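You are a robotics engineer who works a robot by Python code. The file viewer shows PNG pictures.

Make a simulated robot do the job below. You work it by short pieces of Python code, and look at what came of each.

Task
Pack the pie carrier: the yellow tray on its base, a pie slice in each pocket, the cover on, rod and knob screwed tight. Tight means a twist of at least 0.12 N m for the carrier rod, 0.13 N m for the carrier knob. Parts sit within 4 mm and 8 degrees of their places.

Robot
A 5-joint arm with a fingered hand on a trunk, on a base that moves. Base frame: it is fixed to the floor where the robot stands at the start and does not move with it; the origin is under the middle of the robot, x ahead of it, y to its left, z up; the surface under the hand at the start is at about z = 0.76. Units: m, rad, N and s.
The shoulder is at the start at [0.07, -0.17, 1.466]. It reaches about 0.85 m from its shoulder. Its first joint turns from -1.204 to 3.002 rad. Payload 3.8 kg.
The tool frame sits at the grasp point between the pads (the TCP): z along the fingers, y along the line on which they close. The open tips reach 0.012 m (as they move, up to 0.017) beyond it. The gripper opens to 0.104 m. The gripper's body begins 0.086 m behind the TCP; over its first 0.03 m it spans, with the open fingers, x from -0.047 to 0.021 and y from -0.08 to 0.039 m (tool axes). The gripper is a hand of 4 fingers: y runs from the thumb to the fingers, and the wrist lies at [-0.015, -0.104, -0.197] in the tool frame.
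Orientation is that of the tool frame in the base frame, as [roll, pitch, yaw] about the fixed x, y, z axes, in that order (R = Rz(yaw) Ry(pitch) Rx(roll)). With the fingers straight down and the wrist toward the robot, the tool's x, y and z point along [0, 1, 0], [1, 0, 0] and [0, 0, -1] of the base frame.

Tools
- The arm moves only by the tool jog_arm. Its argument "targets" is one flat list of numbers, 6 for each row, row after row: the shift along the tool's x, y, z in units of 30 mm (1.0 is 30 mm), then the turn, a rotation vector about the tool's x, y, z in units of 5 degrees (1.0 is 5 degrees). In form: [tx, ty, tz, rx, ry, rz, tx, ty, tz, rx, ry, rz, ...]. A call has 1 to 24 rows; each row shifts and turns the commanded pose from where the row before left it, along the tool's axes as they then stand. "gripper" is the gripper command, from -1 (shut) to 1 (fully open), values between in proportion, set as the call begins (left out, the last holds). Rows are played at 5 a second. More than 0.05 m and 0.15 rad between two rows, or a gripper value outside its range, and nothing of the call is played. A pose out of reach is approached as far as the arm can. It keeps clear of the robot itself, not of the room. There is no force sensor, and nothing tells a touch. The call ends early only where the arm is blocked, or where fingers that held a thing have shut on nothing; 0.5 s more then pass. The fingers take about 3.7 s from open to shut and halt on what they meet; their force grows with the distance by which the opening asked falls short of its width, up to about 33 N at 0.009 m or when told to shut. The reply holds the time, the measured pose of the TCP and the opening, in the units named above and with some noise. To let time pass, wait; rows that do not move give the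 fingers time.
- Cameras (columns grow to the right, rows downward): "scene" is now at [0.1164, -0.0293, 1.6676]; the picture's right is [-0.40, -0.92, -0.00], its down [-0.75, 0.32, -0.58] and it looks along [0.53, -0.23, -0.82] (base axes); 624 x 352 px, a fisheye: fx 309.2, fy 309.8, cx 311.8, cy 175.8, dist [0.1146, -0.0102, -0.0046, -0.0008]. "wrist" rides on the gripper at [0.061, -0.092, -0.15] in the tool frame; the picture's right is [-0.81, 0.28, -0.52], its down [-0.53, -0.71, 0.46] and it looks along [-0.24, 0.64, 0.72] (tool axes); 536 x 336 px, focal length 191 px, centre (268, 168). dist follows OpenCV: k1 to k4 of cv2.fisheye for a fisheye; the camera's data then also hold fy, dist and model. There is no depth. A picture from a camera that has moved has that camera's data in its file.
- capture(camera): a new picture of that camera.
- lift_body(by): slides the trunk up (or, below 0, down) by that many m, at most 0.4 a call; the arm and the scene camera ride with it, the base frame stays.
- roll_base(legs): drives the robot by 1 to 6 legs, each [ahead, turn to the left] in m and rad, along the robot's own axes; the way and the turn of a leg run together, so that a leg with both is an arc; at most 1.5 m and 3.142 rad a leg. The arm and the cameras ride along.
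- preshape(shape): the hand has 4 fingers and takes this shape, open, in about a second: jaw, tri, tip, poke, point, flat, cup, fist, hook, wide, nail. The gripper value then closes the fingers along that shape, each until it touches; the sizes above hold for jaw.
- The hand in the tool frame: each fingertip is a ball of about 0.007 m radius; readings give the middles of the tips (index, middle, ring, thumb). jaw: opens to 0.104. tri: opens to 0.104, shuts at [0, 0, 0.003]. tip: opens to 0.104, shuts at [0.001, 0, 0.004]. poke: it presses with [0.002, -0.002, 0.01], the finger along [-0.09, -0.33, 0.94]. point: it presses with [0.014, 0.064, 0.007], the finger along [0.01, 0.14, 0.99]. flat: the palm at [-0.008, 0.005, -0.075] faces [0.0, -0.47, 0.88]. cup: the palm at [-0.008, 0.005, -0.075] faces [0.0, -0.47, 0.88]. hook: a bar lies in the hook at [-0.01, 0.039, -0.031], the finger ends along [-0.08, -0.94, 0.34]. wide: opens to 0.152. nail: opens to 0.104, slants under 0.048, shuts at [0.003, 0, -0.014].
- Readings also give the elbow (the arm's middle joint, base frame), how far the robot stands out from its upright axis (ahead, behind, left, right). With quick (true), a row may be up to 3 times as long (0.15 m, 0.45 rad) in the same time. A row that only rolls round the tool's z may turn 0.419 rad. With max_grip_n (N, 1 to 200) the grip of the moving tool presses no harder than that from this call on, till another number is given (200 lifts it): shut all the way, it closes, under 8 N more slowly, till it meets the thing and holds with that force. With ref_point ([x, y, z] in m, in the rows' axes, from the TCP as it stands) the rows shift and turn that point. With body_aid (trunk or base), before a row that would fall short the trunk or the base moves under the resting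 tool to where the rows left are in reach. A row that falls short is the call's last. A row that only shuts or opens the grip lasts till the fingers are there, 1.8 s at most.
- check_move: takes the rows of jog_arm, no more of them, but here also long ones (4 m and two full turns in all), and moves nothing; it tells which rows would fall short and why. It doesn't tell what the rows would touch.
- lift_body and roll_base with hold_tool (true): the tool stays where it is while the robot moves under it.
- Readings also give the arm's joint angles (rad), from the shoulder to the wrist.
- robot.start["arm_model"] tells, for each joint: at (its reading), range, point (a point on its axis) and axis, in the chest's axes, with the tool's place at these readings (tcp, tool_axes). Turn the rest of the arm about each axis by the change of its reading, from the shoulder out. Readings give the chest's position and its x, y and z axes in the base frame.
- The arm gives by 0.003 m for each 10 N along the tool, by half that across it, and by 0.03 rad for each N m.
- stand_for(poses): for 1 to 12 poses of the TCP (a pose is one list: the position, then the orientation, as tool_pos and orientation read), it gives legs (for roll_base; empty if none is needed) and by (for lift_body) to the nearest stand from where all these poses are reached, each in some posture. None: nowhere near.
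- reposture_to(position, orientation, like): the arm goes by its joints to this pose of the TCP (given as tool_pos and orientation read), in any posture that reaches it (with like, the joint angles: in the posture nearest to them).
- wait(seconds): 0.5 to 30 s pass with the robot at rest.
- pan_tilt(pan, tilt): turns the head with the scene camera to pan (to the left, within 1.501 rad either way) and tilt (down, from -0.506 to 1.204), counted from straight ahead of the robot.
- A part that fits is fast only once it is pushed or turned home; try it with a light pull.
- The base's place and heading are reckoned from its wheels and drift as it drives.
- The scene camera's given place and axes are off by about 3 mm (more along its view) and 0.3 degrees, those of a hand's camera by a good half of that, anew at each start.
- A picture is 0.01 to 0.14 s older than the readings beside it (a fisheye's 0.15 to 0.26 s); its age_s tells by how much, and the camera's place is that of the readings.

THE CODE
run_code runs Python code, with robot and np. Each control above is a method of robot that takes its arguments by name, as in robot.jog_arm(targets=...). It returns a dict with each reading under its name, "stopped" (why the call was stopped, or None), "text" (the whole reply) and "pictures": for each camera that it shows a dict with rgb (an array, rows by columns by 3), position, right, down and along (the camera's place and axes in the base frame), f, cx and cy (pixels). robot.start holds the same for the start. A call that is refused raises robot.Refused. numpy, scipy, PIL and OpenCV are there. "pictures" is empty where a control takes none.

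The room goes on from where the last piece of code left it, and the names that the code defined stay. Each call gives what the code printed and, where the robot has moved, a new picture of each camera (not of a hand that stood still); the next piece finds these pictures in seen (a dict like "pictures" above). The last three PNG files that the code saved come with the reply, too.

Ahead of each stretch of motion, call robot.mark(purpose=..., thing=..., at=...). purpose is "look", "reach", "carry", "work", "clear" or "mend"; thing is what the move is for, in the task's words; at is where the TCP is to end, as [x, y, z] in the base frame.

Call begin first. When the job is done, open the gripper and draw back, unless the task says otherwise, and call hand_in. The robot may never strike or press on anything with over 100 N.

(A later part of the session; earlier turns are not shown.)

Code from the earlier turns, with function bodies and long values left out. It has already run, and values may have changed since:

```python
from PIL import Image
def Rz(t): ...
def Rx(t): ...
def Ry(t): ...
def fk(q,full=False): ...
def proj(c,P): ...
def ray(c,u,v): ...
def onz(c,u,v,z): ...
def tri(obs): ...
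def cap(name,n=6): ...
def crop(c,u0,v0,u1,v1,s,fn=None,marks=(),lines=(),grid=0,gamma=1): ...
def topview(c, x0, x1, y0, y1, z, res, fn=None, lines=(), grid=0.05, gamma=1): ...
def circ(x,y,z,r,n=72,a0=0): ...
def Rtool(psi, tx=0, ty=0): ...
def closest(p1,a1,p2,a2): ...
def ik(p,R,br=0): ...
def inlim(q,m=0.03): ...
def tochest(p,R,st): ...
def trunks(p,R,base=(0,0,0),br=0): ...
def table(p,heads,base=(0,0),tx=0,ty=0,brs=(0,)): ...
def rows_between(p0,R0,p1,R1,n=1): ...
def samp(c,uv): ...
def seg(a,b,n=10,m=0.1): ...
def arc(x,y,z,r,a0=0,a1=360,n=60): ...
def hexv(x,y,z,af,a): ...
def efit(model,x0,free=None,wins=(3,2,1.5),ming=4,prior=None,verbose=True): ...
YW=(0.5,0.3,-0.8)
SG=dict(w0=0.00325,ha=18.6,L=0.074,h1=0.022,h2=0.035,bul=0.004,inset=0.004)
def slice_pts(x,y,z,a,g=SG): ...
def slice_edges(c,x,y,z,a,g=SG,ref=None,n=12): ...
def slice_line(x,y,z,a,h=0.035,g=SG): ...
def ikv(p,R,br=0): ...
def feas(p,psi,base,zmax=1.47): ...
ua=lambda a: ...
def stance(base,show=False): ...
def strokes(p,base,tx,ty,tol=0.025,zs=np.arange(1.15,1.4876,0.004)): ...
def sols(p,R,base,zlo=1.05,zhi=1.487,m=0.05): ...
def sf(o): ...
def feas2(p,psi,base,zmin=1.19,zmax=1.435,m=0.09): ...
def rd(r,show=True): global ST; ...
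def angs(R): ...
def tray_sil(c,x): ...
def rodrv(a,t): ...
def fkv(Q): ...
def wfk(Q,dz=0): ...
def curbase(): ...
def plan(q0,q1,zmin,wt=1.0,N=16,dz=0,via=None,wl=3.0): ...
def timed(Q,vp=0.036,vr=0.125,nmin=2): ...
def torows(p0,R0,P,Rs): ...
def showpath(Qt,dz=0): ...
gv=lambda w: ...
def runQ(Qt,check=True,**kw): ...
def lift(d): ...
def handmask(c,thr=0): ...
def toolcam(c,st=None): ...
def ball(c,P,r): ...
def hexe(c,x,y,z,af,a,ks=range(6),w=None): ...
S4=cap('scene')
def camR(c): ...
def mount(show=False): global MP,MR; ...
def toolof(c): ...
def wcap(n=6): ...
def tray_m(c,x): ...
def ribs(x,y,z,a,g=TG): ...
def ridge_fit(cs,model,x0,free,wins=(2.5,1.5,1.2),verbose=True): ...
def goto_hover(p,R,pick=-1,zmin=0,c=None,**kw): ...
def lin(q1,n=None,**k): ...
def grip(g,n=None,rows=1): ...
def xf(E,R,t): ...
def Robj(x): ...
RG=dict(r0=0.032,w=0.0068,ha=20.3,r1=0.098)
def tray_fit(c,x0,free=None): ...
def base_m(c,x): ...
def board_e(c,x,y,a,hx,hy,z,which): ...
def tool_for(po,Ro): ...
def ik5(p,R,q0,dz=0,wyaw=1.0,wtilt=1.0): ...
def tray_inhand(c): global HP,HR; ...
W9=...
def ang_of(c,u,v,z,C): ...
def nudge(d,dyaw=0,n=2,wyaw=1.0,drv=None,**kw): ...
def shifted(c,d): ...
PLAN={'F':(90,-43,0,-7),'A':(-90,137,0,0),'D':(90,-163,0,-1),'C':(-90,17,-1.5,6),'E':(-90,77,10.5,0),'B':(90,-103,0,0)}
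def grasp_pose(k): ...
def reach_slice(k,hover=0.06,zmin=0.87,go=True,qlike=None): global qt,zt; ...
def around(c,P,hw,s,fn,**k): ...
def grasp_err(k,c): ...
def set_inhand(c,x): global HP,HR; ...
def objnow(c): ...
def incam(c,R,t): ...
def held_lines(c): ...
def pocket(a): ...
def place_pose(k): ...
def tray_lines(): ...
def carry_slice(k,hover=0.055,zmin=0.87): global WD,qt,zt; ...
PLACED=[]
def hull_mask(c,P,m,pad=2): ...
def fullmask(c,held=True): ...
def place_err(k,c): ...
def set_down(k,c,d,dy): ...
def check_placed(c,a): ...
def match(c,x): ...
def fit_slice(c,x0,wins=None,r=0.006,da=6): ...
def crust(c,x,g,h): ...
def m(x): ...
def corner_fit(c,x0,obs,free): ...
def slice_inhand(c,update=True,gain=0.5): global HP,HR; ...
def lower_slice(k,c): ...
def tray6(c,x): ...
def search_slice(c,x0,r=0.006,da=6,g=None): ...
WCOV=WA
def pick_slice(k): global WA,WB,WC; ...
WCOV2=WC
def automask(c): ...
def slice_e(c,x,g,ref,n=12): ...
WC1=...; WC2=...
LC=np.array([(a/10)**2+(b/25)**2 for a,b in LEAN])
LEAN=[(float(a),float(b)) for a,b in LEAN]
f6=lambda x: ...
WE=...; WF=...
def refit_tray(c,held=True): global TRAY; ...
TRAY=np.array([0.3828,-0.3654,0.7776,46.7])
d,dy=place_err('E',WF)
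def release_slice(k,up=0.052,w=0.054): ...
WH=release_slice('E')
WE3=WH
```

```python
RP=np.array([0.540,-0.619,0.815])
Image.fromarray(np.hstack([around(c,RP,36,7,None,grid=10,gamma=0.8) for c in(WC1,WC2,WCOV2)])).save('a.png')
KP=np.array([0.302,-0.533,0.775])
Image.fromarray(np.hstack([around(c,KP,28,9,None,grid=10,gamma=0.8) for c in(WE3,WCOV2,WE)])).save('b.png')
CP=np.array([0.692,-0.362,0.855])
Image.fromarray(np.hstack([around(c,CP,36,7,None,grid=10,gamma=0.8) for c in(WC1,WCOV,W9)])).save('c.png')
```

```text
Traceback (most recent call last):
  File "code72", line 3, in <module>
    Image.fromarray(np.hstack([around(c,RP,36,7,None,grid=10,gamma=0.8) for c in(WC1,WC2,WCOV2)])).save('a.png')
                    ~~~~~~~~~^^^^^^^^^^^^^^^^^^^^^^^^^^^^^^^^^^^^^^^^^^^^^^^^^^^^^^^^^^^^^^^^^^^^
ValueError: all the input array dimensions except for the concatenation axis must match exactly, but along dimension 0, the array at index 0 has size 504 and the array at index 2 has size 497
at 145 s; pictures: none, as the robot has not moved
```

```python
def around(c,P,hw,s,fn,**k):
    u,v=np.round(proj(c,P)).astype(int);return crop(c,u-hw,v-hw,u+hw,v+hw,s,fn,**k)
Image.fromarray(np.hstack([around(c,RP,36,7,None,grid=10,gamma=0.8) for c in(WC1,WC2,WCOV2)])).save('a.png')
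KP=np.array([0.302,-0.533,0.775])
Image.fromarray(np.hstack([around(c,KP,28,9,None,grid=10,gamma=0.8) for c in(WE3,WCOV2,WE)])).save('b.png')
CP=np.array([0.692,-0.362,0.855])
Image.fromarray(np.hstack([around(c,CP,36,7,None,grid=10,gamma=0.8) for c in(WC1,WCOV,W9)])).save('c.png')
```

```text
at 145 s; pictures: a.png, b.png, c.png
```

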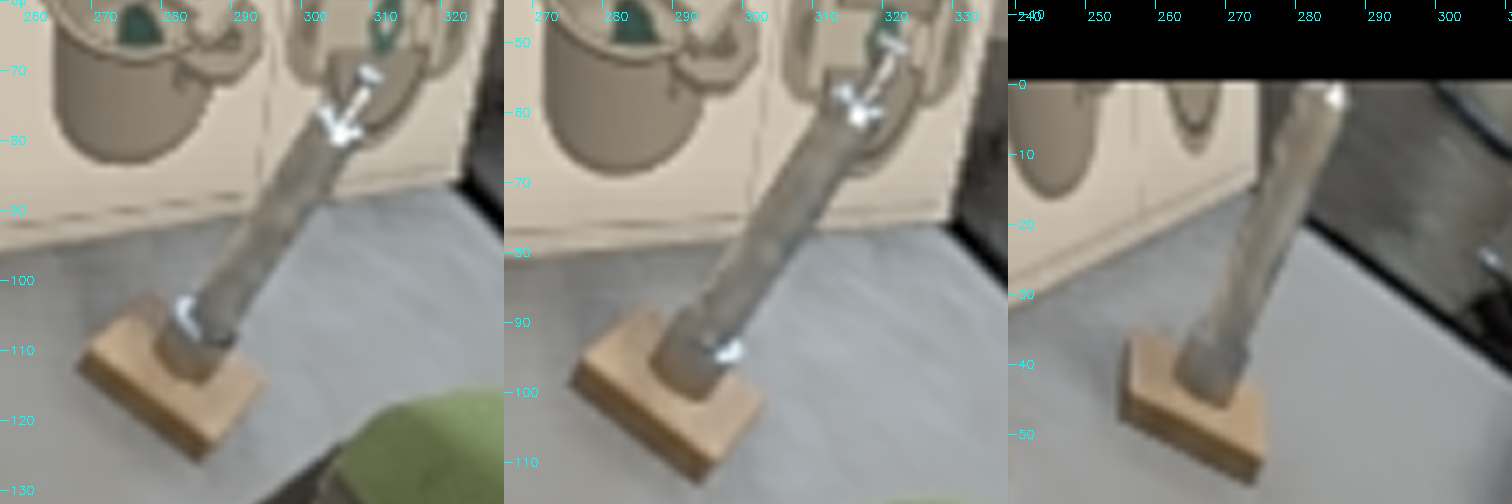

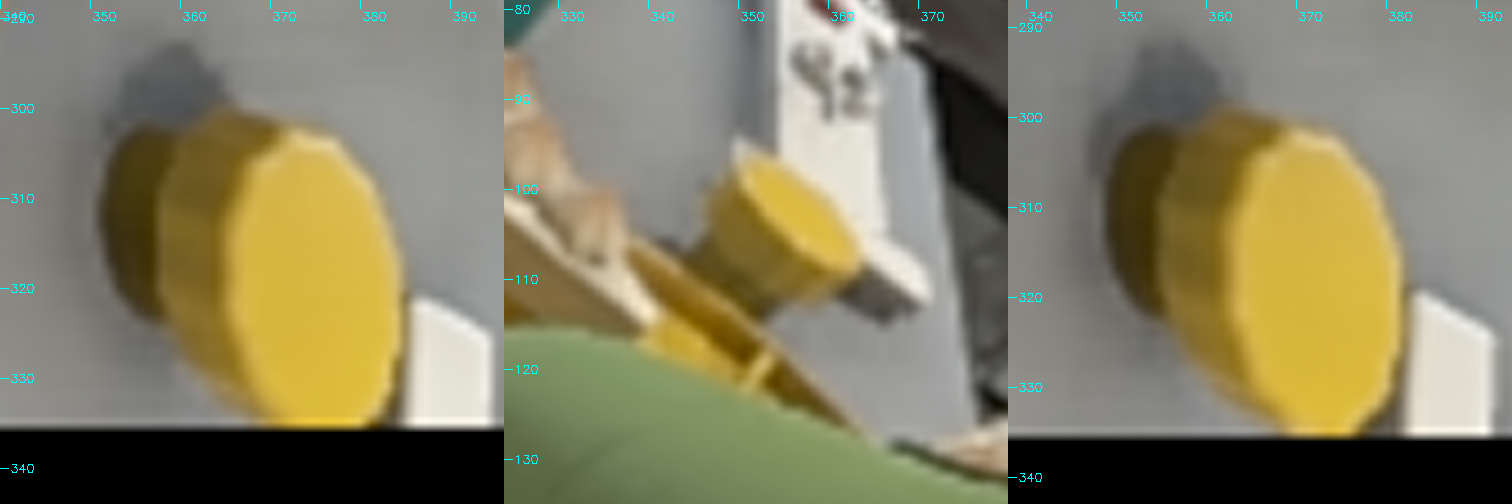

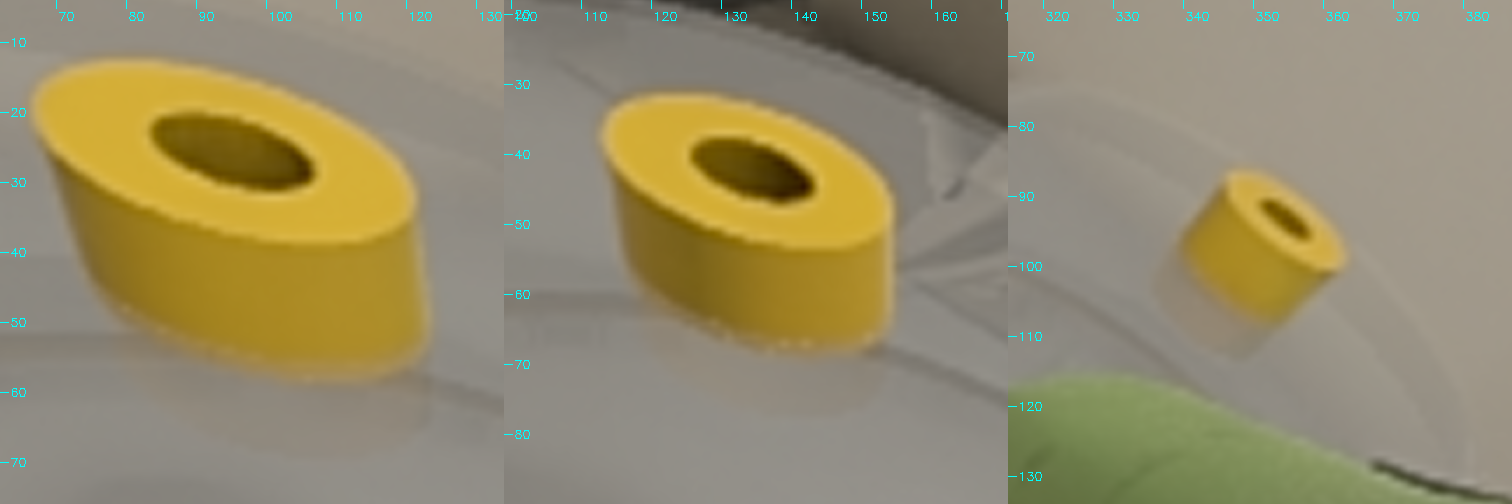

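```python
print('rod tip',tri([(WC1,310,70.5),(WC2,321.5,50.3),(S4,441.7,134.7)]))
print('rod shoulder',tri([(WC1,305.7,77.3),(WC2,316.3,57.7),(S4,439.8,138.3),(WCOV2,284.3,0.8)]))
print('rod foot',tri([(WC1,284,110),(WC2,291.5,97),(WCOV2,267,42.7),(S4,433.2,155)]))
print('knob',tri([(WE3,374.8,319),(WCOV2,356.7,103.3)]))
print('collar',tri([(WC1,95.3,25.5),(WCOV,134.5,42.2),(W9,354.5,93.2)]))
def cyl(c,x,y,z0,z1,r):
    d=np.array([x,y])-c['position'][:2];D=np.linalg.norm(d);a=np.arctan2(d[1],d[0]);b=np.pi/2+np.arcsin(min(r/D,1))
    return [circ(x,y,z0,r),circ(x,y,z1,r)]+[np.array([[x+r*np.cos(a+s*b),y+r*np.sin(a+s*b),z] for z in(z0,z1)]) for s in(1,-1)]
nm=lambda c:{k:v for k,v in c.items() if k!='mask'}
cs=[nm(c) for c in(WC1,WCOV,W9)]
def m(x):
    o=[]
    for c in cs:
        a=np.degrees(np.arctan2(x[1]-c['position'][1],x[0]-c['position'][0]))
        o+=[(c,arc(x[0],x[1],x[2],x[3],n=40)),(c,arc(x[0],x[1],x[2],x[4],n=20)),(c,arc(x[0],x[1],x[5],x[3],a+110,a+250,20),YW)]
    return o
xc=efit(m,[0.694,-0.361,0.866,0.02,0.0085,0.842],wins=(3,2,1.5,1))
xr_=ridge_fit([dict(c,rgb=np.repeat((c['rgb'][...,:1]-c['rgb'][...,2:]),3,2)) for c in[{k:v for k,v in c.items() if k!='_sp'} for c in cs[:2]]],lambda x:[arc(x[0],x[1],x[2],x[3],110,220,40)],[xc[0],xc[1],0.7615,0.114],[3],wins=(4,2))
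cs=[nm(c) for c in(WE3,WCOV2)]
xk=efit(lambda x:[(c,arc(x[0],x[1],x[2],x[3],n=40)) for c in cs],np.r_[tri([(WE3,374.8,319),(WCOV2,356.7,103.3)])[0],0.021],wins=(2,1.5,1))
R_=tri([(WC1,305.7,77.3),(WC2,316.3,57.7),(S4,439.8,138.3),(WCOV2,284.3,0.8)])[0]
Image.fromarray(np.hstack([around(c,RP,36,7,None,gamma=0.8,lines=cyl(c,*R_[:2],0.771,0.787,0.0095)+cyl(c,*R_[:2],0.787,R_[2],0.007)+cyl(c,*R_[:2],R_[2],R_[2]+0.014,0.004)) for c in(WC1,WC2,WCOV2)])).save('a.png')
Image.fromarray(np.hstack([around(c,KP,28,9,None,gamma=0.8,lines=cyl(c,*xk[:2],xk[2]-0.016,xk[2],xk[3])+cyl(c,*xk[:2],0.76,xk[2]-0.016,0.015)) for c in(WE3,WCOV2,WE)])).save('b.png')
```

```text
rod tip (array([ 0.5357, -0.5996,  0.8798]), [array([-0.61,  0.4 ]), array([ 0.54, -0.73]), array([0.09, 0.15])])
rod shoulder (array([ 0.5383, -0.6033,  0.8626]), [array([-2.21,  0.75]), array([-1.26,  0.6 ]), array([ 0.67, -0.56]), array([ 2.32, -0.61])])
rod foot (array([ 0.5378, -0.6081,  0.7797]), [array([-1.27,  1.13]), array([-0.62, -0.09]), array([ 1.19, -0.23]), array([ 0.55, -0.63])])
knob (array([ 0.3021, -0.5312,  0.788 ]), [array([-0.04,  0.01]), array([-0.  , -0.03])])
collar (array([ 0.6917, -0.3619,  0.8683]), [array([-0.58,  0.69]), array([0.41, 1.35]), array([ 1.17, -0.44])])
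fit [ 0.6926 -0.3635  0.8683  0.0201  0.0086  0.8488] n 189 med|r| 0.28
ridge [ 0.6926 -0.3635  0.7615  0.1117] 78 med 0.60
fit [ 0.3015 -0.5308  0.7892  0.0211] n 66 med|r| 0.23
at 145 s; pictures: a.png, b.png
```

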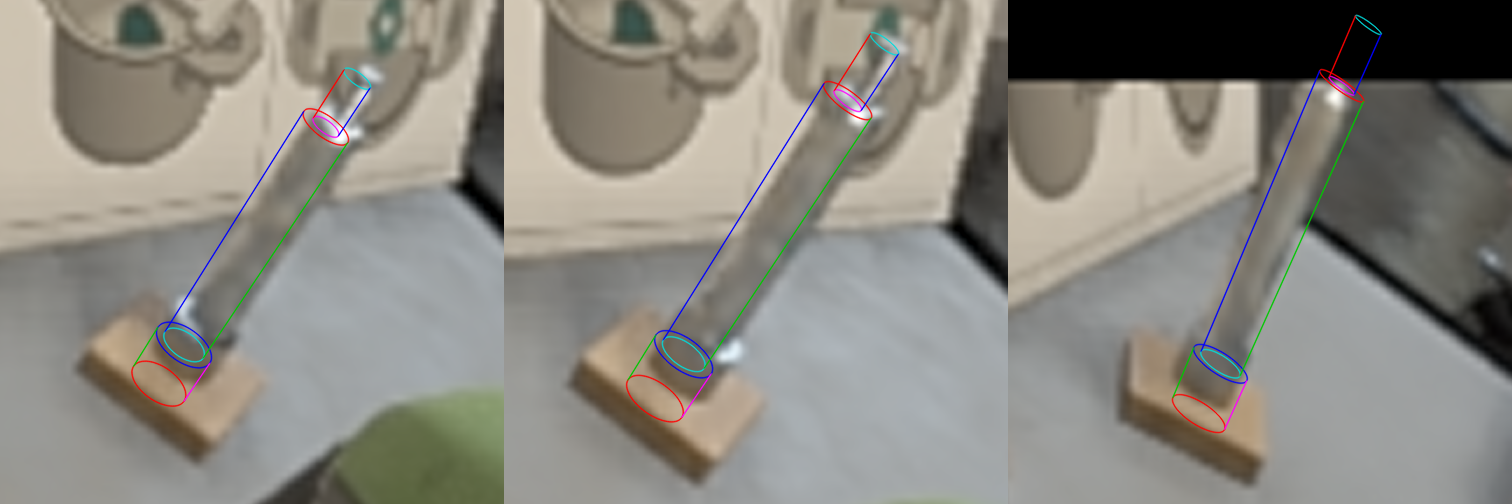

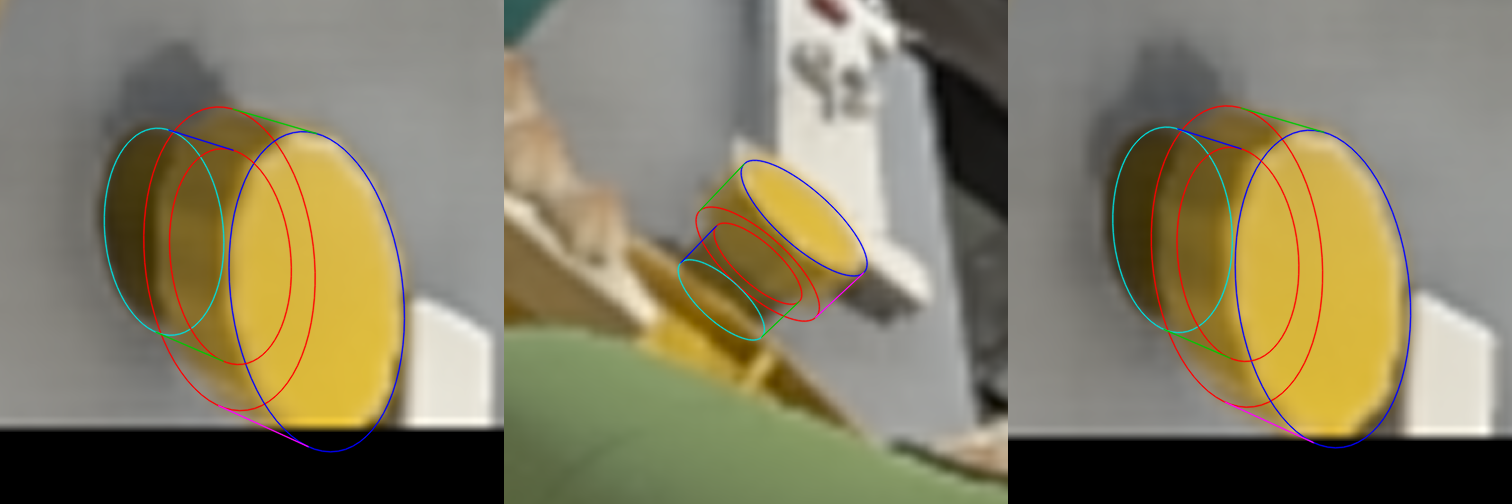

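```python
CC=np.array([0.383,-0.366])
def yawlist(p,b,tx=0,ty=0,step=10,lo=-150,hi=100):
    o=[]
    for a in range(lo,hi,step):
        s=[z for z,q in sols(p,Rtool(a,tx,ty),b,zlo=1.12,m=0.05)]
        if s:o.append('%d:%s'%(a,'/'.join('%.2f'%z for z in s)))
    return ' '.join(o)
for hd in(13,14,15,16,17,18):
    b=(0,0,np.radians(hd));print('--',hd)
    for tx in(-1,0,1,2): print('  stroke tx',tx,*strokes((*CC,0.855),b,tx,0,0.02,np.arange(1.3,1.44,0.001)))
    if hd in(14,16):
        print('  B',sf(sols([*(CC+0.073*ua(-103)),0.801],Rtool(-13),b)))
        print('  rod',yawlist((0.538,-0.612,0.842),b,step=5));print('  cover',yawlist((0.692,-0.363,0.862),b,step=3));print('  knob',yawlist((0.3015,-0.531,0.785),b));print('  carrier',yawlist((*CC,0.87),b))
```

```text
-- 13
  stroke tx -1 92.0 0 1.354 -102.0 -12.0 [-0.21  0.61  1.83 -1.91  2.04] [-0.85  1.13  1.93 -0.64  1.47]
  stroke tx 0 64.0 0 1.367 -102.0 -40.0 [-0.22  0.6   1.79 -1.87  2.05] [-0.63  0.87  1.95 -1.09  1.54]
  stroke tx 1 58.0 0 1.381 -100.0 -44.0 [-0.23  0.59  1.76 -1.8   2.03] [-0.58  0.8   1.91 -1.12  1.52]
  stroke tx 2 56.0 0 1.395 -100.0 -46.0 [-0.22  0.57  1.71 -1.75  2.03] [-0.54  0.76  1.86 -1.11  1.5 ]
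-- 14
  stroke tx -1 80.0 0 1.361 -98.0 -20.0 [-0.26  0.63  1.83 -1.85  2.03] [-0.81  1.06  1.94 -0.76  1.52]
  stroke tx 0 102.0 0 1.37 -94.0 6.0 [-0.29  0.63  1.83 -1.78  1.99] [-0.87  1.16  1.8  -0.33  1.27]
  stroke tx 1 66.0 0 1.39 -98.0 -34.0 [-0.25  0.59  1.74 -1.75  2.03] [-0.64  0.85  1.87 -0.94  1.46]
  stroke tx 2 60.0 0 1.404 -98.0 -40.0 [-0.25  0.58  1.7  -1.7   2.03] [-0.58  0.78  1.82 -1.    1.46]
  B 1.357 [-0.8   1.02  1.59 -0.34  1.38]
  rod -115:1.22 -110:1.26 -105:1.29 -100:1.31 -95:1.32 -20:1.21 -15:1.20 -10:1.19 -5:1.18 0:1.17 5:1.15 10:1.13
  cover -51:1.20 -48:1.26 -45:1.30 -42:1.33 -39:1.37 -36:1.40 0:1.17 3:1.15 6:1.14 9:1.13
  knob -100:1.48 -90:1.47 -80:1.45 -70:1.43 -60:1.39 -30:1.44 -20:1.40 -10:1.38 0:1.36 10:1.34 20:1.32 30:1.30 40:1.28
  carrier -120:1.46 -110:1.42 -100:1.40 -90:1.39 -80:1.38 -70:1.38 -60:1.39 -50:1.39 -40:1.39 -30:1.33/1.40 -20:1.37 -10:1.38 0:1.38 10:1.38 20:1.37 30:1.37 40:1.36 50:1.35
-- 15
  stroke tx -1 64.0 0 1.369 -94.0 -32.0 [-0.3   0.64  1.83 -1.79  2.02] [-0.74  0.95  1.94 -0.94  1.58]
  stroke tx 0 100.0 0 1.376 -88.0 10.0 [-0.34  0.65  1.84 -1.7   1.96] [-0.88  1.15  1.76 -0.25  1.22]
  stroke tx 1 72.0 0 1.397 -94.0 -24.0 [-0.3   0.61  1.74 -1.69  2.01] [-0.7   0.9   1.83 -0.77  1.4 ]
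  stroke tx 2 62.0 0 1.411 -94.0 -34.0 [-0.29  0.59  1.69 -1.64  2.  ] [-0.62  0.8   1.79 -0.89  1.43]
-- 16
  stroke tx -1 44.0 0 1.371 -84.0 -42.0 [-0.39  0.69  1.87 -1.67  1.95] [-0.7   0.9   1.95 -1.09  1.67]
  stroke tx 0 98.0 0 1.387 -88.0 8.0 [-0.36  0.65  1.81 -1.66  1.98] [-0.86  1.1   1.73 -0.26  1.21]
  stroke tx 1 76.0 0 1.403 -90.0 -16.0 [-0.34  0.62  1.74 -1.63  1.99] [-0.75  0.93  1.78 -0.62  1.35]
  stroke tx 2 64.0 0 1.416 -90.0 -28.0 [-0.33  0.61  1.7  -1.58  1.99] [-0.66  0.83  1.76 -0.79  1.4 ]
  B 1.382 [-0.76  0.93  1.49 -0.29  1.31]
  rod -120:1.21 -115:1.25 -110:1.28 -105:1.30 -100:1.32 -20:1.22 -15:1.21 -10:1.20 -5:1.19 0:1.18 5:1.16 10:1.15 15:1.12
  cover -54:1.23 -51:1.27 -48:1.30 -45:1.34 -42:1.36 -39:1.39 -36:1.41 0:1.18 3:1.17 6:1.15 9:1.14 12:1.13
  knob -90:1.47 -80:1.45 -70:1.43 -60:1.38 -30:1.46 -20:1.42 -10:1.39 0:1.37 10:1.35 20:1.33 30:1.31 40:1.29
  carrier -110:1.46 -100:1.43 -90:1.41 -80:1.40 -70:1.40 -60:1.40 -50:1.39 -40:1.39 -10:1.41 0:1.40 10:1.40 20:1.39 30:1.38 40:1.37 50:1.36
-- 17
  stroke tx -1 32.0 0 1.375 -78.0 -48.0 [-0.46  0.72  1.89 -1.58  1.93] [-0.68  0.86  1.94 -1.17  1.73]
  stroke tx 0 40.0 0 1.389 -80.0 -42.0 [-0.43  0.69  1.83 -1.56  1.94] [-0.69  0.86  1.89 -1.05  1.64]
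  stroke tx 1 78.0 0 1.406 -84.0 -8.0 [-0.39  0.65  1.76 -1.55  1.96] [-0.79  0.96  1.74 -0.49  1.3 ]
  stroke tx 2 66.0 0 1.421 -86.0 -22.0 [-0.37  0.62  1.7  -1.52  1.97] [-0.7   0.85  1.73 -0.68  1.36]
-- 18
  stroke tx -1 24.0 0 1.382 -76.0 -54.0 [-0.49  0.73  1.87 -1.54  1.94] [-0.65  0.82  1.92 -1.24  1.78]
  stroke tx 0 28.0 0 1.392 -74.0 -48.0 [-0.49  0.72  1.84 -1.48  1.92] [-0.67  0.83  1.88 -1.12  1.72]
  stroke tx 1 80.0 0 1.406 -76.0 2.0 [-0.47  0.69  1.79 -1.46  1.92] [-0.83  1.01  1.69 -0.33  1.23]
  stroke tx 2 68.0 0 1.426 -82.0 -16.0 [-0.41  0.64  1.7  -1.46  1.95] [-0.73  0.87  1.69 -0.57  1.32]
at 145 s; pictures: none, as the robot has not moved
```

```python
TRAY=np.array([0.3833,-0.3662,0.7777,46.8]);TP,TR=place_pose('B')
robot.mark(purpose='carry',thing='pie slice',at=[float(v) for v in TP])
lift(1.428-ST['cp'][2]);WD=wcap();x=slice_inhand(WD)
assert np.abs(x[:2]).max()<0.003
rd(robot.roll_base(legs=[[0,np.radians(-24.5)]]));print(np.degrees(curbase()[2]))
WD=wcap();x=slice_inhand(WD,gain=0.3);OLD=TRAY.copy();refit_tray(WD)
crop(WD,100,50,420,336,3,'b.png',gamma=0.7,lines=held_lines(WD)+tray_lines())
TP,TR=place_pose('B');so=sols(TP,TR,curbase(),m=0.03);print(sf(so))
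```

```text
t 147.2 stop None | p [ 0.4884 -0.1065  0.9227] psi,tx,ty [ 0.24 -0.21 -0.11] w 0.0306 | q [-0.609  0.785  2.033 -1.04   1.276] | chest [ 0.0002 -0.0024  1.4287] base [0.0001, -0.0038, 0.694] | fk-p mm [-0.4 -3.1  0.4]
tool (cam) [ 0.4886 -0.106   0.9229] [ 0.42 -0.28  0.03]
in-hand shift mm [ 0.9 -0.6] deg -0.7 score 0.46
t 149.1 stop None | p [ 0.3967 -0.305   0.9246] psi,tx,ty [-24.63  -0.26  -0.06] w 0.0306 | q [-0.611  0.787  2.035 -1.038  1.279] | chest [ 0.0002 -0.0021  1.4288] base [-0.0003, -0.0026, 0.255] | fk-p mm [-0.3 -0.7 -0.9]
14.637991008190504
tool (cam) [ 0.3966 -0.3044  0.9237] [-24.68  -0.38  -0.1 ]
in-hand shift mm [-1.9  0.5] deg -0.5 score 0.40
tray [ 0.3815 -0.3671  0.7761] [ 1.5894  1.4577  0.7777 46.7797]
at 149 s; pictures: scene, wrist, b.png
```

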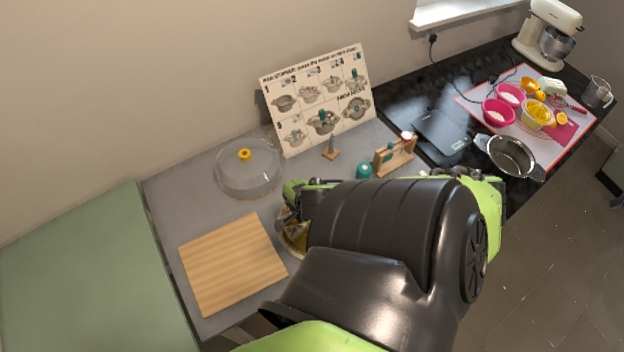

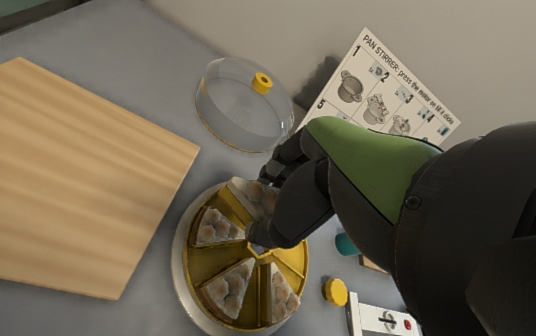

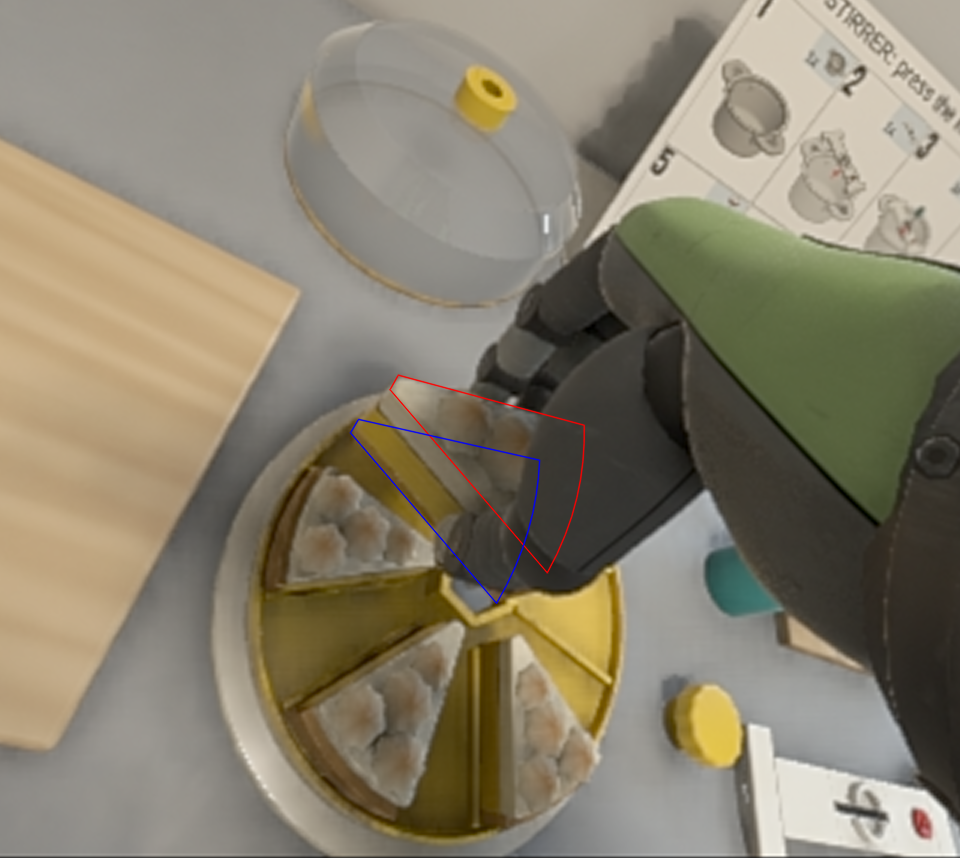

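```python
WK1=WD
def refit_tray(c,held=True):
    global TRAY
    c['mask']=fullmask(c,held);x=np.r_[TRAY[:2],0.7777,TRAY[3],0,0]
    def m(v):
        E=tray6(c,v);return [(E[0][0],E[0][1],(-0.55,0,1.0))]+E[1:]+E[1:]
    x=efit(m,x,[0,1],wins=(5,3,2,1,1),verbose=False)
    x=efit(m,x,[0,1,2],wins=(1.5,1),prior=lambda v:np.r_[(v[2]-0.7777)*900])
    y=ridge_fit([c],lambda y:[seg(*r,12) for r in ribs(y[0],y[1],y[2]+0.010,y[3],RG)],x,[3],wins=(3,2,2))
    TRAY=np.r_[x[:3],y[3] if abs(y[3]-x[3])<2 else x[3]]
TRAY=np.array([0.3815,-0.3671,0.7777,46.6])
TP,TR=place_pose('B');so=sols(TP,TR,curbase(),m=0.03);print(sf(so));zt,qt=max(so,key=lambda s:s[0])
Qt=timed(plan(ST['q'],qt,0.87,wt=2.0),vp=0.032,vr=0.115);p,R,ps=wfk(Qt);print(len(Qt),'z',np.round(p[:,2],3))
assert p[:,2].min()>0.85
if runQ(Qt):
    WE=wcap(8);slice_inhand(WE,gain=0.5);refit_tray(WE);d,dy=place_err('B',WE)
    crop(WE,0,70,340,336,4,'b.png',gamma=0.7,lines=held_lines(WE)+tray_lines())
```

```text
1.367 [-0.78  0.98  1.55 -0.31  1.33]
7 z [0.918 0.906 0.895 0.885 0.877 0.868 0.863]
t 150.9 stop None | p [ 0.3673 -0.436   0.8648] psi,tx,ty [-11.96  -0.21  -0.23] w 0.0302 | q [-0.784  0.981  1.553 -0.319  1.333] | chest [-0.0003 -0.0024  1.4288] base [-0.0003, -0.0026, 0.257] | fk-p mm [-0.6 -2.3 -1.1]
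{"joints allow a turn about the tool's z of": [0.0, 0.0]}
q err [-0.0057  0.004   0.0055 -0.0049  0.0017]
tool (cam) [ 0.369  -0.4366  0.8632] [-11.94  -0.4   -0.19]
in-hand shift mm [ 0.8 -0.1] deg 1.2 score 0.48
fit [ 0.383  -0.3674  0.7762 46.6     0.      0.    ] n 136 med|r| 0.19
ridge [ 0.383  -0.3674  0.7762 45.7086  0.      0.    ] 20 med 0.19
place: to go mm [ -0.1  -1.2 -63.5] yaw -1.7 tilt [-0.1  0. ]
at 151 s; pictures: scene, wrist, b.png
```

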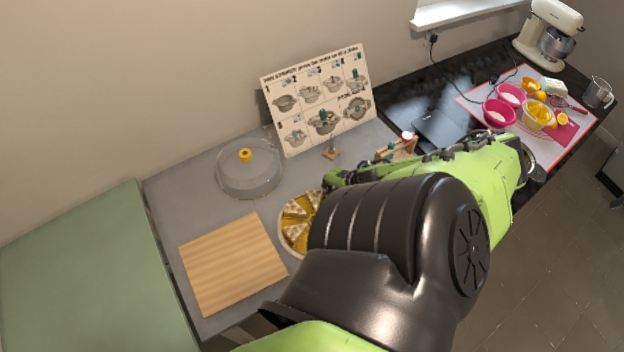

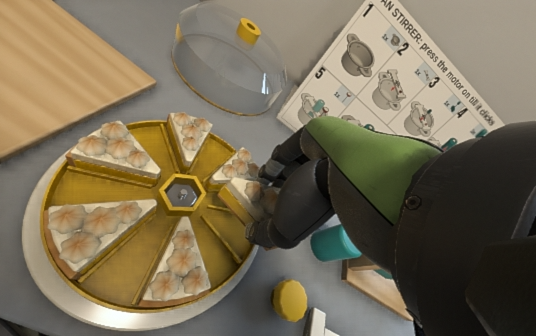

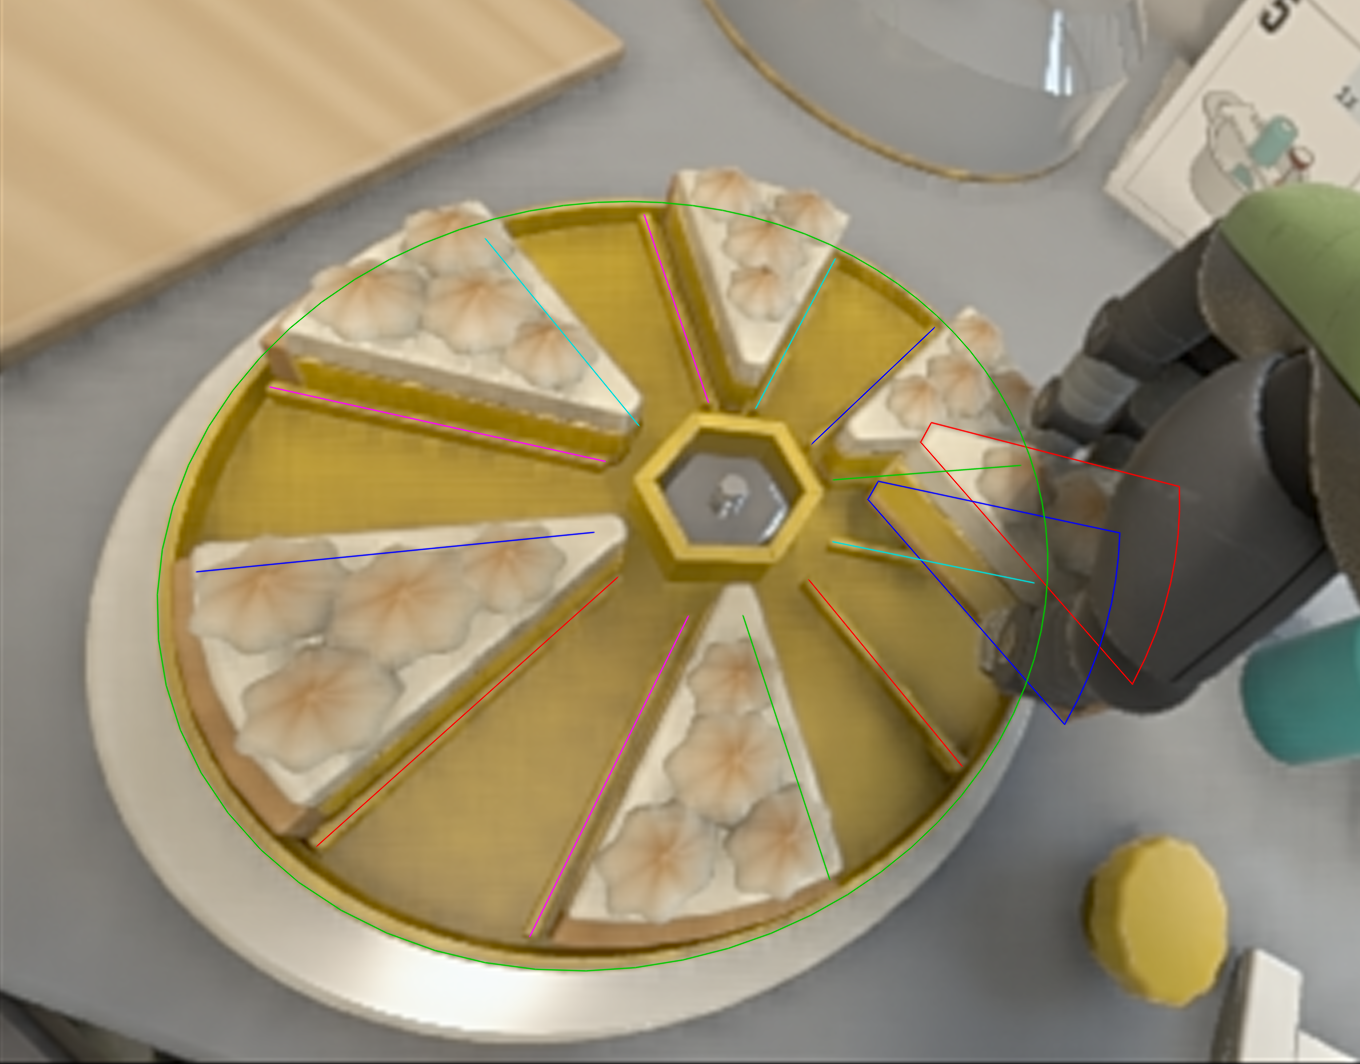

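```python
WK2=WE
WF,d,dy=lower_slice('B',WE)
```

```text
in-hand shift mm [ 0.5 -0.1] deg 0.3 score 0.49
fit [ 0.383  -0.3674  0.7762 45.7086  0.      0.    ] n 147 med|r| 0.16
ridge [ 0.383  -0.3674  0.7762 45.7968  0.      0.    ] 15 med 0.20
place: to go mm [  0.1  -1.1 -63.5] yaw -1.7 tilt [-0.1  0. ]
t 152.0 stop None | p [ 0.3676 -0.4379  0.8637] psi,tx,ty [-13.85  -0.21  -0.06] w 0.0302 | q [-0.78   0.981  1.559 -0.342  1.358] | chest [-0.0002 -0.0024  1.4288] base [-0.0003, -0.0026, 0.257] | fk-p mm [ 1.  -0.9  0.9]
{"joints allow a turn about the tool's z of": [0.0, 0.0]}
q err [0.0014 0.0018 0.0007 0.0018 0.0034]
t 153.2 stop None | p [ 0.3673 -0.4382  0.8134] psi,tx,ty [-13.68  -0.15  -0.11] w 0.0302 | q [-0.782  0.981  1.557 -0.342  1.358] | chest [ 0.0009 -0.0005  1.3771] base [-0.0003, -0.0026, 0.257] | fk-p mm [ 1.   0.1 -1.1]
tool (cam) [ 0.3683 -0.437   0.8126] [-13.66  -0.08  -0.12]
in-hand shift mm [ 0.2 -0.6] deg -0.6 score 0.68
fit [ 0.3823 -0.3663  0.7771 45.7968  0.      0.    ] n 145 med|r| 0.11
ridge [ 0.3823 -0.3663  0.7771 45.6082  0.      0.    ] 17 med 0.61
place: to go mm [  0.2   0.4 -12. ] yaw -0.0 tilt [-0.   0.3]
at 153 s; pictures: scene, wrist, a.png
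```

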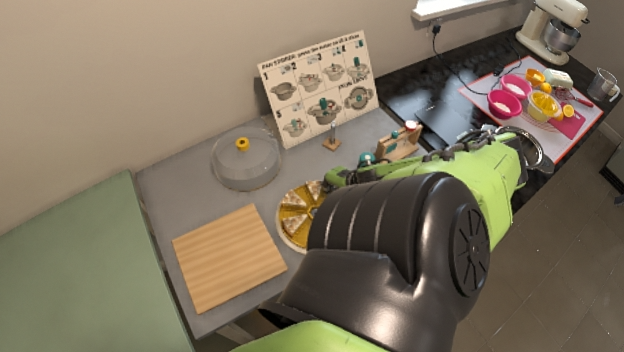

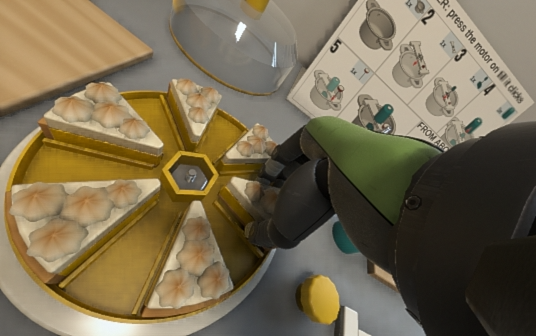

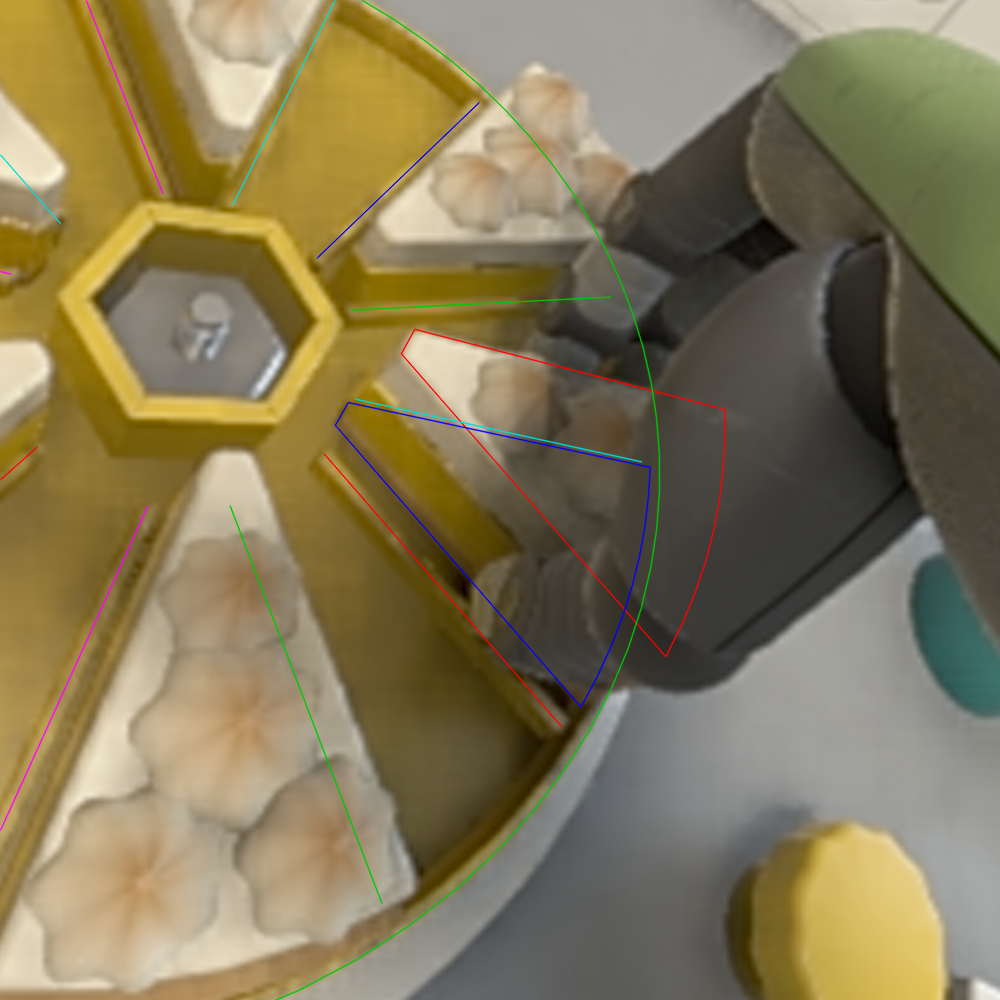

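```python
WK3=WF
WG=set_down('B',WF,d,dy);Image.open('a.png').save('b.png')
x=slice_inhand(WG,False)
if np.abs(x[:2]).max()<0.002 and abs(x[3])<3:
    WH=release_slice('B');WK4=WH
    for a in PLACED[:-1]: check_placed(WH,a)
    crop(WH,0,70,340,336,4,'a.png',gamma=0.7,lines=[slice_line(*pocket(b),SG['h2']) for b in PLACED])
```

```text
t 154.0 stop None | p [ 0.3688 -0.4382  0.8025] psi,tx,ty [-13.68  -0.15  -0.11] w 0.0304 | q [-0.785  0.988  1.56  -0.342  1.365] | chest [-0.0006  0.0007  1.365 ] base [-0.0003, -0.0026, 0.257] | fk-p mm [-0.7  0.7 -0.2]
tool (cam) [ 0.3694 -0.4368  0.8018] [-13.65  -0.14  -0.05]
in-hand shift mm [-1.2  0.9] deg 2.5 score 0.69
place: to go mm [-1.   0.1 -1.2] yaw -0.0 tilt [0.  0.3]
in-hand shift mm [-1.2  0.9] deg 2.5 score 0.69
t 155.4 stop None | p [ 0.3672 -0.4384  0.8008] psi,tx,ty [-13.68  -0.15  -0.11] w 0.0545 | q [-0.782  0.983  1.557 -0.34   1.36 ] | chest [ 0.0003 -0.0008  1.3647] base [-0.0003, -0.0026, 0.257] | fk-p mm [ 1.3  0.  -0.3]
{"joints allow a turn about the tool's z of": [0.698, 0.0]}
tips [[0.0077, 0.0336, 0.0039], [-0.0091, 0.0339, 0.0038], [-0.0248, -0.0074, -0.0559], [0.0, -0.0344, 0.003]]
t 156.6 stop None | p [ 0.3679 -0.4381  0.8519] psi,tx,ty [-13.8   -0.15  -0.17] w 0.0545 | q [-0.784  0.983  1.559 -0.342  1.361] | chest [-0.     -0.0013  1.417 ] base [-0.0003, -0.0026, 0.257] | fk-p mm [-0.7 -0.4  0.7]
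tool (cam) [ 0.3679 -0.4379  0.8539] [-13.77  -0.12  -0.09]
fit [ 0.382  -0.3669  0.7785 45.6082  0.      0.    ] n 149 med|r| 0.17
numpy/_core/fromnumeric.py:3860: RuntimeWarning: Mean of empty slice.
  return _methods._mean(a, axis=axis, dtype=dtype,
numpy/_core/_methods.py:144: RuntimeWarning: invalid value encountered in scalar divide
  ret = ret.dtype.type(ret / rcount)
ridge [ 0.382  -0.3669  0.7785 45.6082  0.      0.    ] 0 med nan
search [   0.3749   -0.3973    0.7815 -103.3918] score 0.55
fit [   0.3753   -0.397     0.7815 -104.0051] n 43 med|r| 0.30
pocket -103 slice off: out,side mm [0.6 1.3] deg 0.4
search [  0.402   -0.3904   0.7815 -43.3918] score 0.49
fit [  0.4025  -0.3901   0.7815 -44.4344] n 48 med|r| 0.17
pocket -43 slice off: out,side mm [ 0.7 -2.3] deg -0.0
search [  0.3588  -0.346    0.7815 134.6082] score 0.65
fit [  0.3588  -0.3464   0.7815 134.7928] n 45 med|r| 0.22
pocket 137 slice off: out,side mm [0.7 0.9] deg -0.8
search [   0.3517   -0.3764    0.7815 -164.3918] score 0.73
fit [   0.3516   -0.3767    0.7815 -164.6915] n 52 med|r| 0.10
pocket -163 slice off: out,side mm [1.7 1. ] deg -0.3
search [ 0.4127 -0.3591  0.7815 14.6082] score 0.54
fit [ 0.4129 -0.3589  0.7815 14.7618] n 51 med|r| 0.17
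pocket 17 slice off: out,side mm [ 1.7 -1.3] deg -0.8
search [ 0.3886 -0.3369  0.7815 75.6082] score 0.51
fit [ 0.3889 -0.3371  0.7815 75.7775] n 44 med|r| 0.10
pocket 77 slice off: out,side mm [0.4 0.8] deg 0.2
at 157 s; pictures: scene, wrist, b.png, a.png
```

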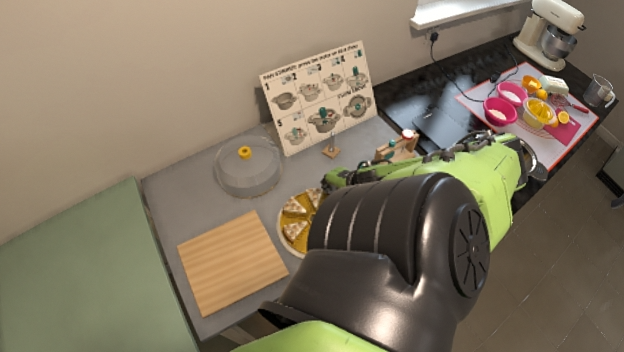

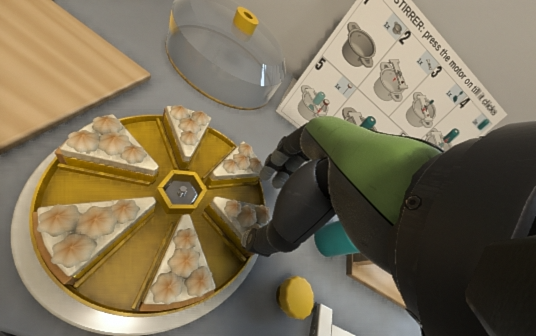

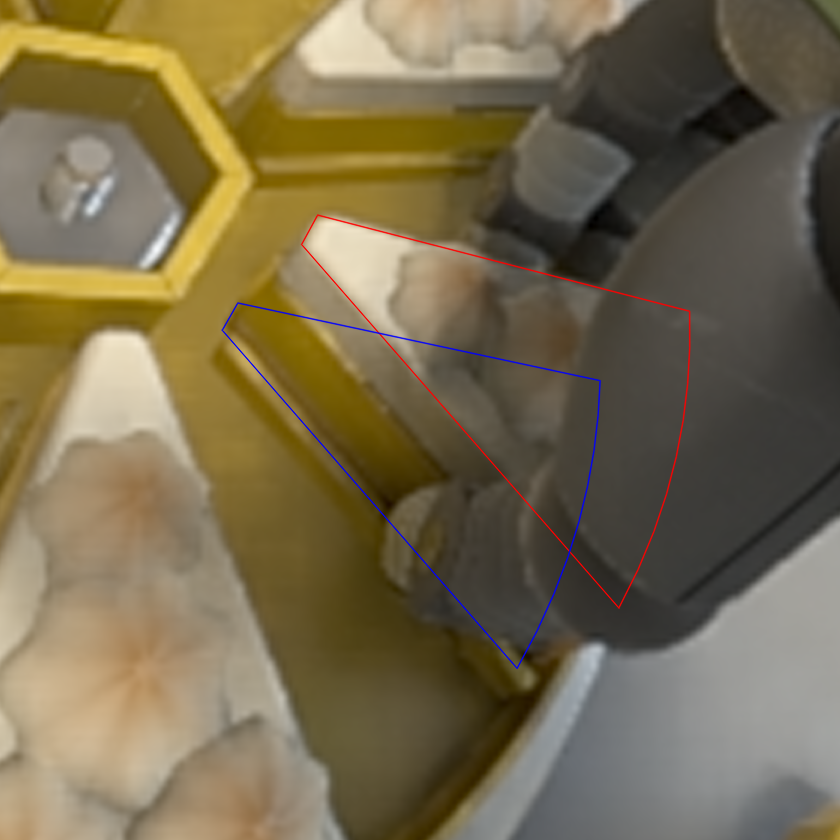

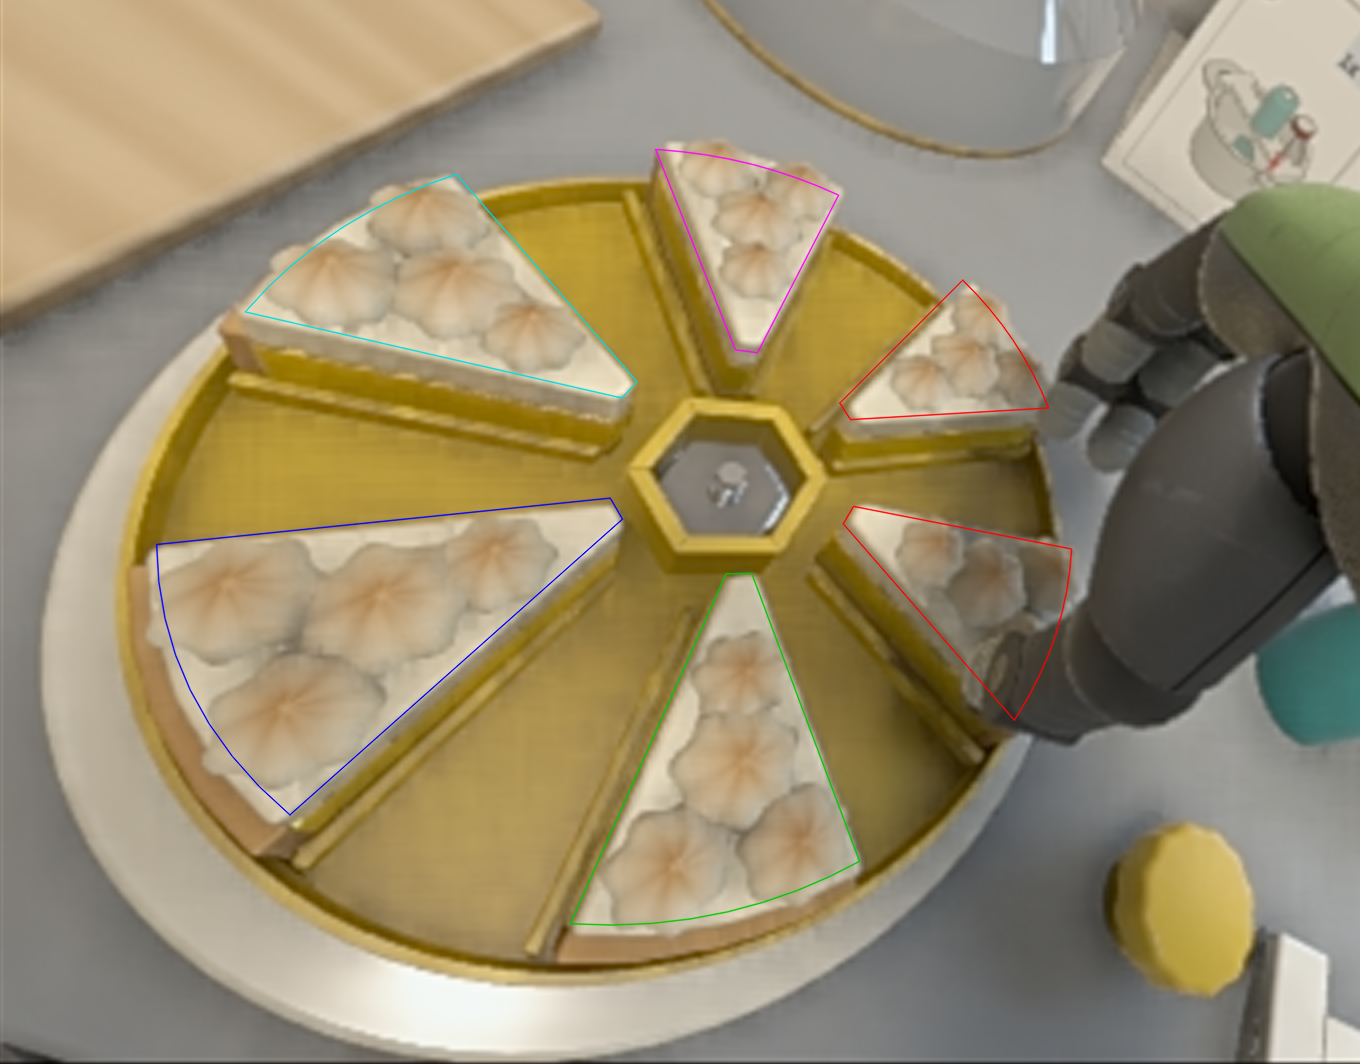

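```python
S5=cap('scene',8)
print('card',tri([(S5,260,73.5),(WK4,365.5,-5)]),tri([(S5,285,155.5),(WK4,275,110.5)]))
a=around(WK3,np.array([0.382,-0.367,0.795]),20,14,None,grid=5);b=around(WK4,np.array([0.382,-0.367,0.795]),20,14,None,grid=5);c=around(S5,np.array([0.536,-0.614,0.815]),20,14,None,grid=5)
Image.fromarray(np.hstack([a,b,c])).save('a.png')
b=curbase()
for a in range(-110,11,10):
    ok=feas2((0.536,-0.615,0.842),a,b,1.15,1.44,0.08)
    if ok.any(): i=np.where(ok,LC,99).argmin();print(a,LEAN[i],sf(sols((0.536,-0.615,0.842),Rtool(a,*LEAN[i]),b)))
```

```text
card (array([ 0.8251, -0.563 ,  0.9869]), [array([-0.73,  0.52]), array([1.43, 0.45])]) (array([ 0.6484, -0.4951,  0.7557]), [array([ 0.29, -0.32]), array([-0.67, -0.11])])
-110 (0.0, 0.0) 1.269 [ 0.67  0.87  0.44 -1.31  1.55]
-100 (-1.5, -2.0) 1.294 [ 0.6   0.85  0.46 -1.2   1.44]
-90 (-3.0, -4.0) 1.316 [ 0.53  0.84  0.48 -1.09  1.33]
-80 (-1.5, -10.0) 1.315 [ 0.57  0.84  0.43 -1.04  1.11]
-70 (-3.0, -12.0) 1.337 [ 0.49  0.82  0.46 -0.92  1.02]
-60 (-3.0, -16.0) 1.347 [ 0.45  0.81  0.47 -0.84  0.88]
-50 (-1.5, 18.0) 1.228 [-1.04  1.67  1.09  0.    2.77]
-40 (-1.5, 12.0) 1.223 [-1.05  1.7   1.05  0.1   2.61]
-30 (-1.5, 6.0) 1.219 [-1.06  1.72  1.02  0.16  2.43]
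-20 (-1.5, 4.0) 1.207 [-1.    1.69  0.96  0.29  2.23]
-10 (0.0, 0.0) 1.197 [-1.01  1.72  0.91  0.4   2.07]
0 (0.0, 0.0) 1.173 [-0.96  1.71  0.82  0.59  1.92]
10 (0.0, -2.0) 1.153 [-0.94  1.72  0.75  0.74  1.77]
at 157 s; pictures: a.png
```

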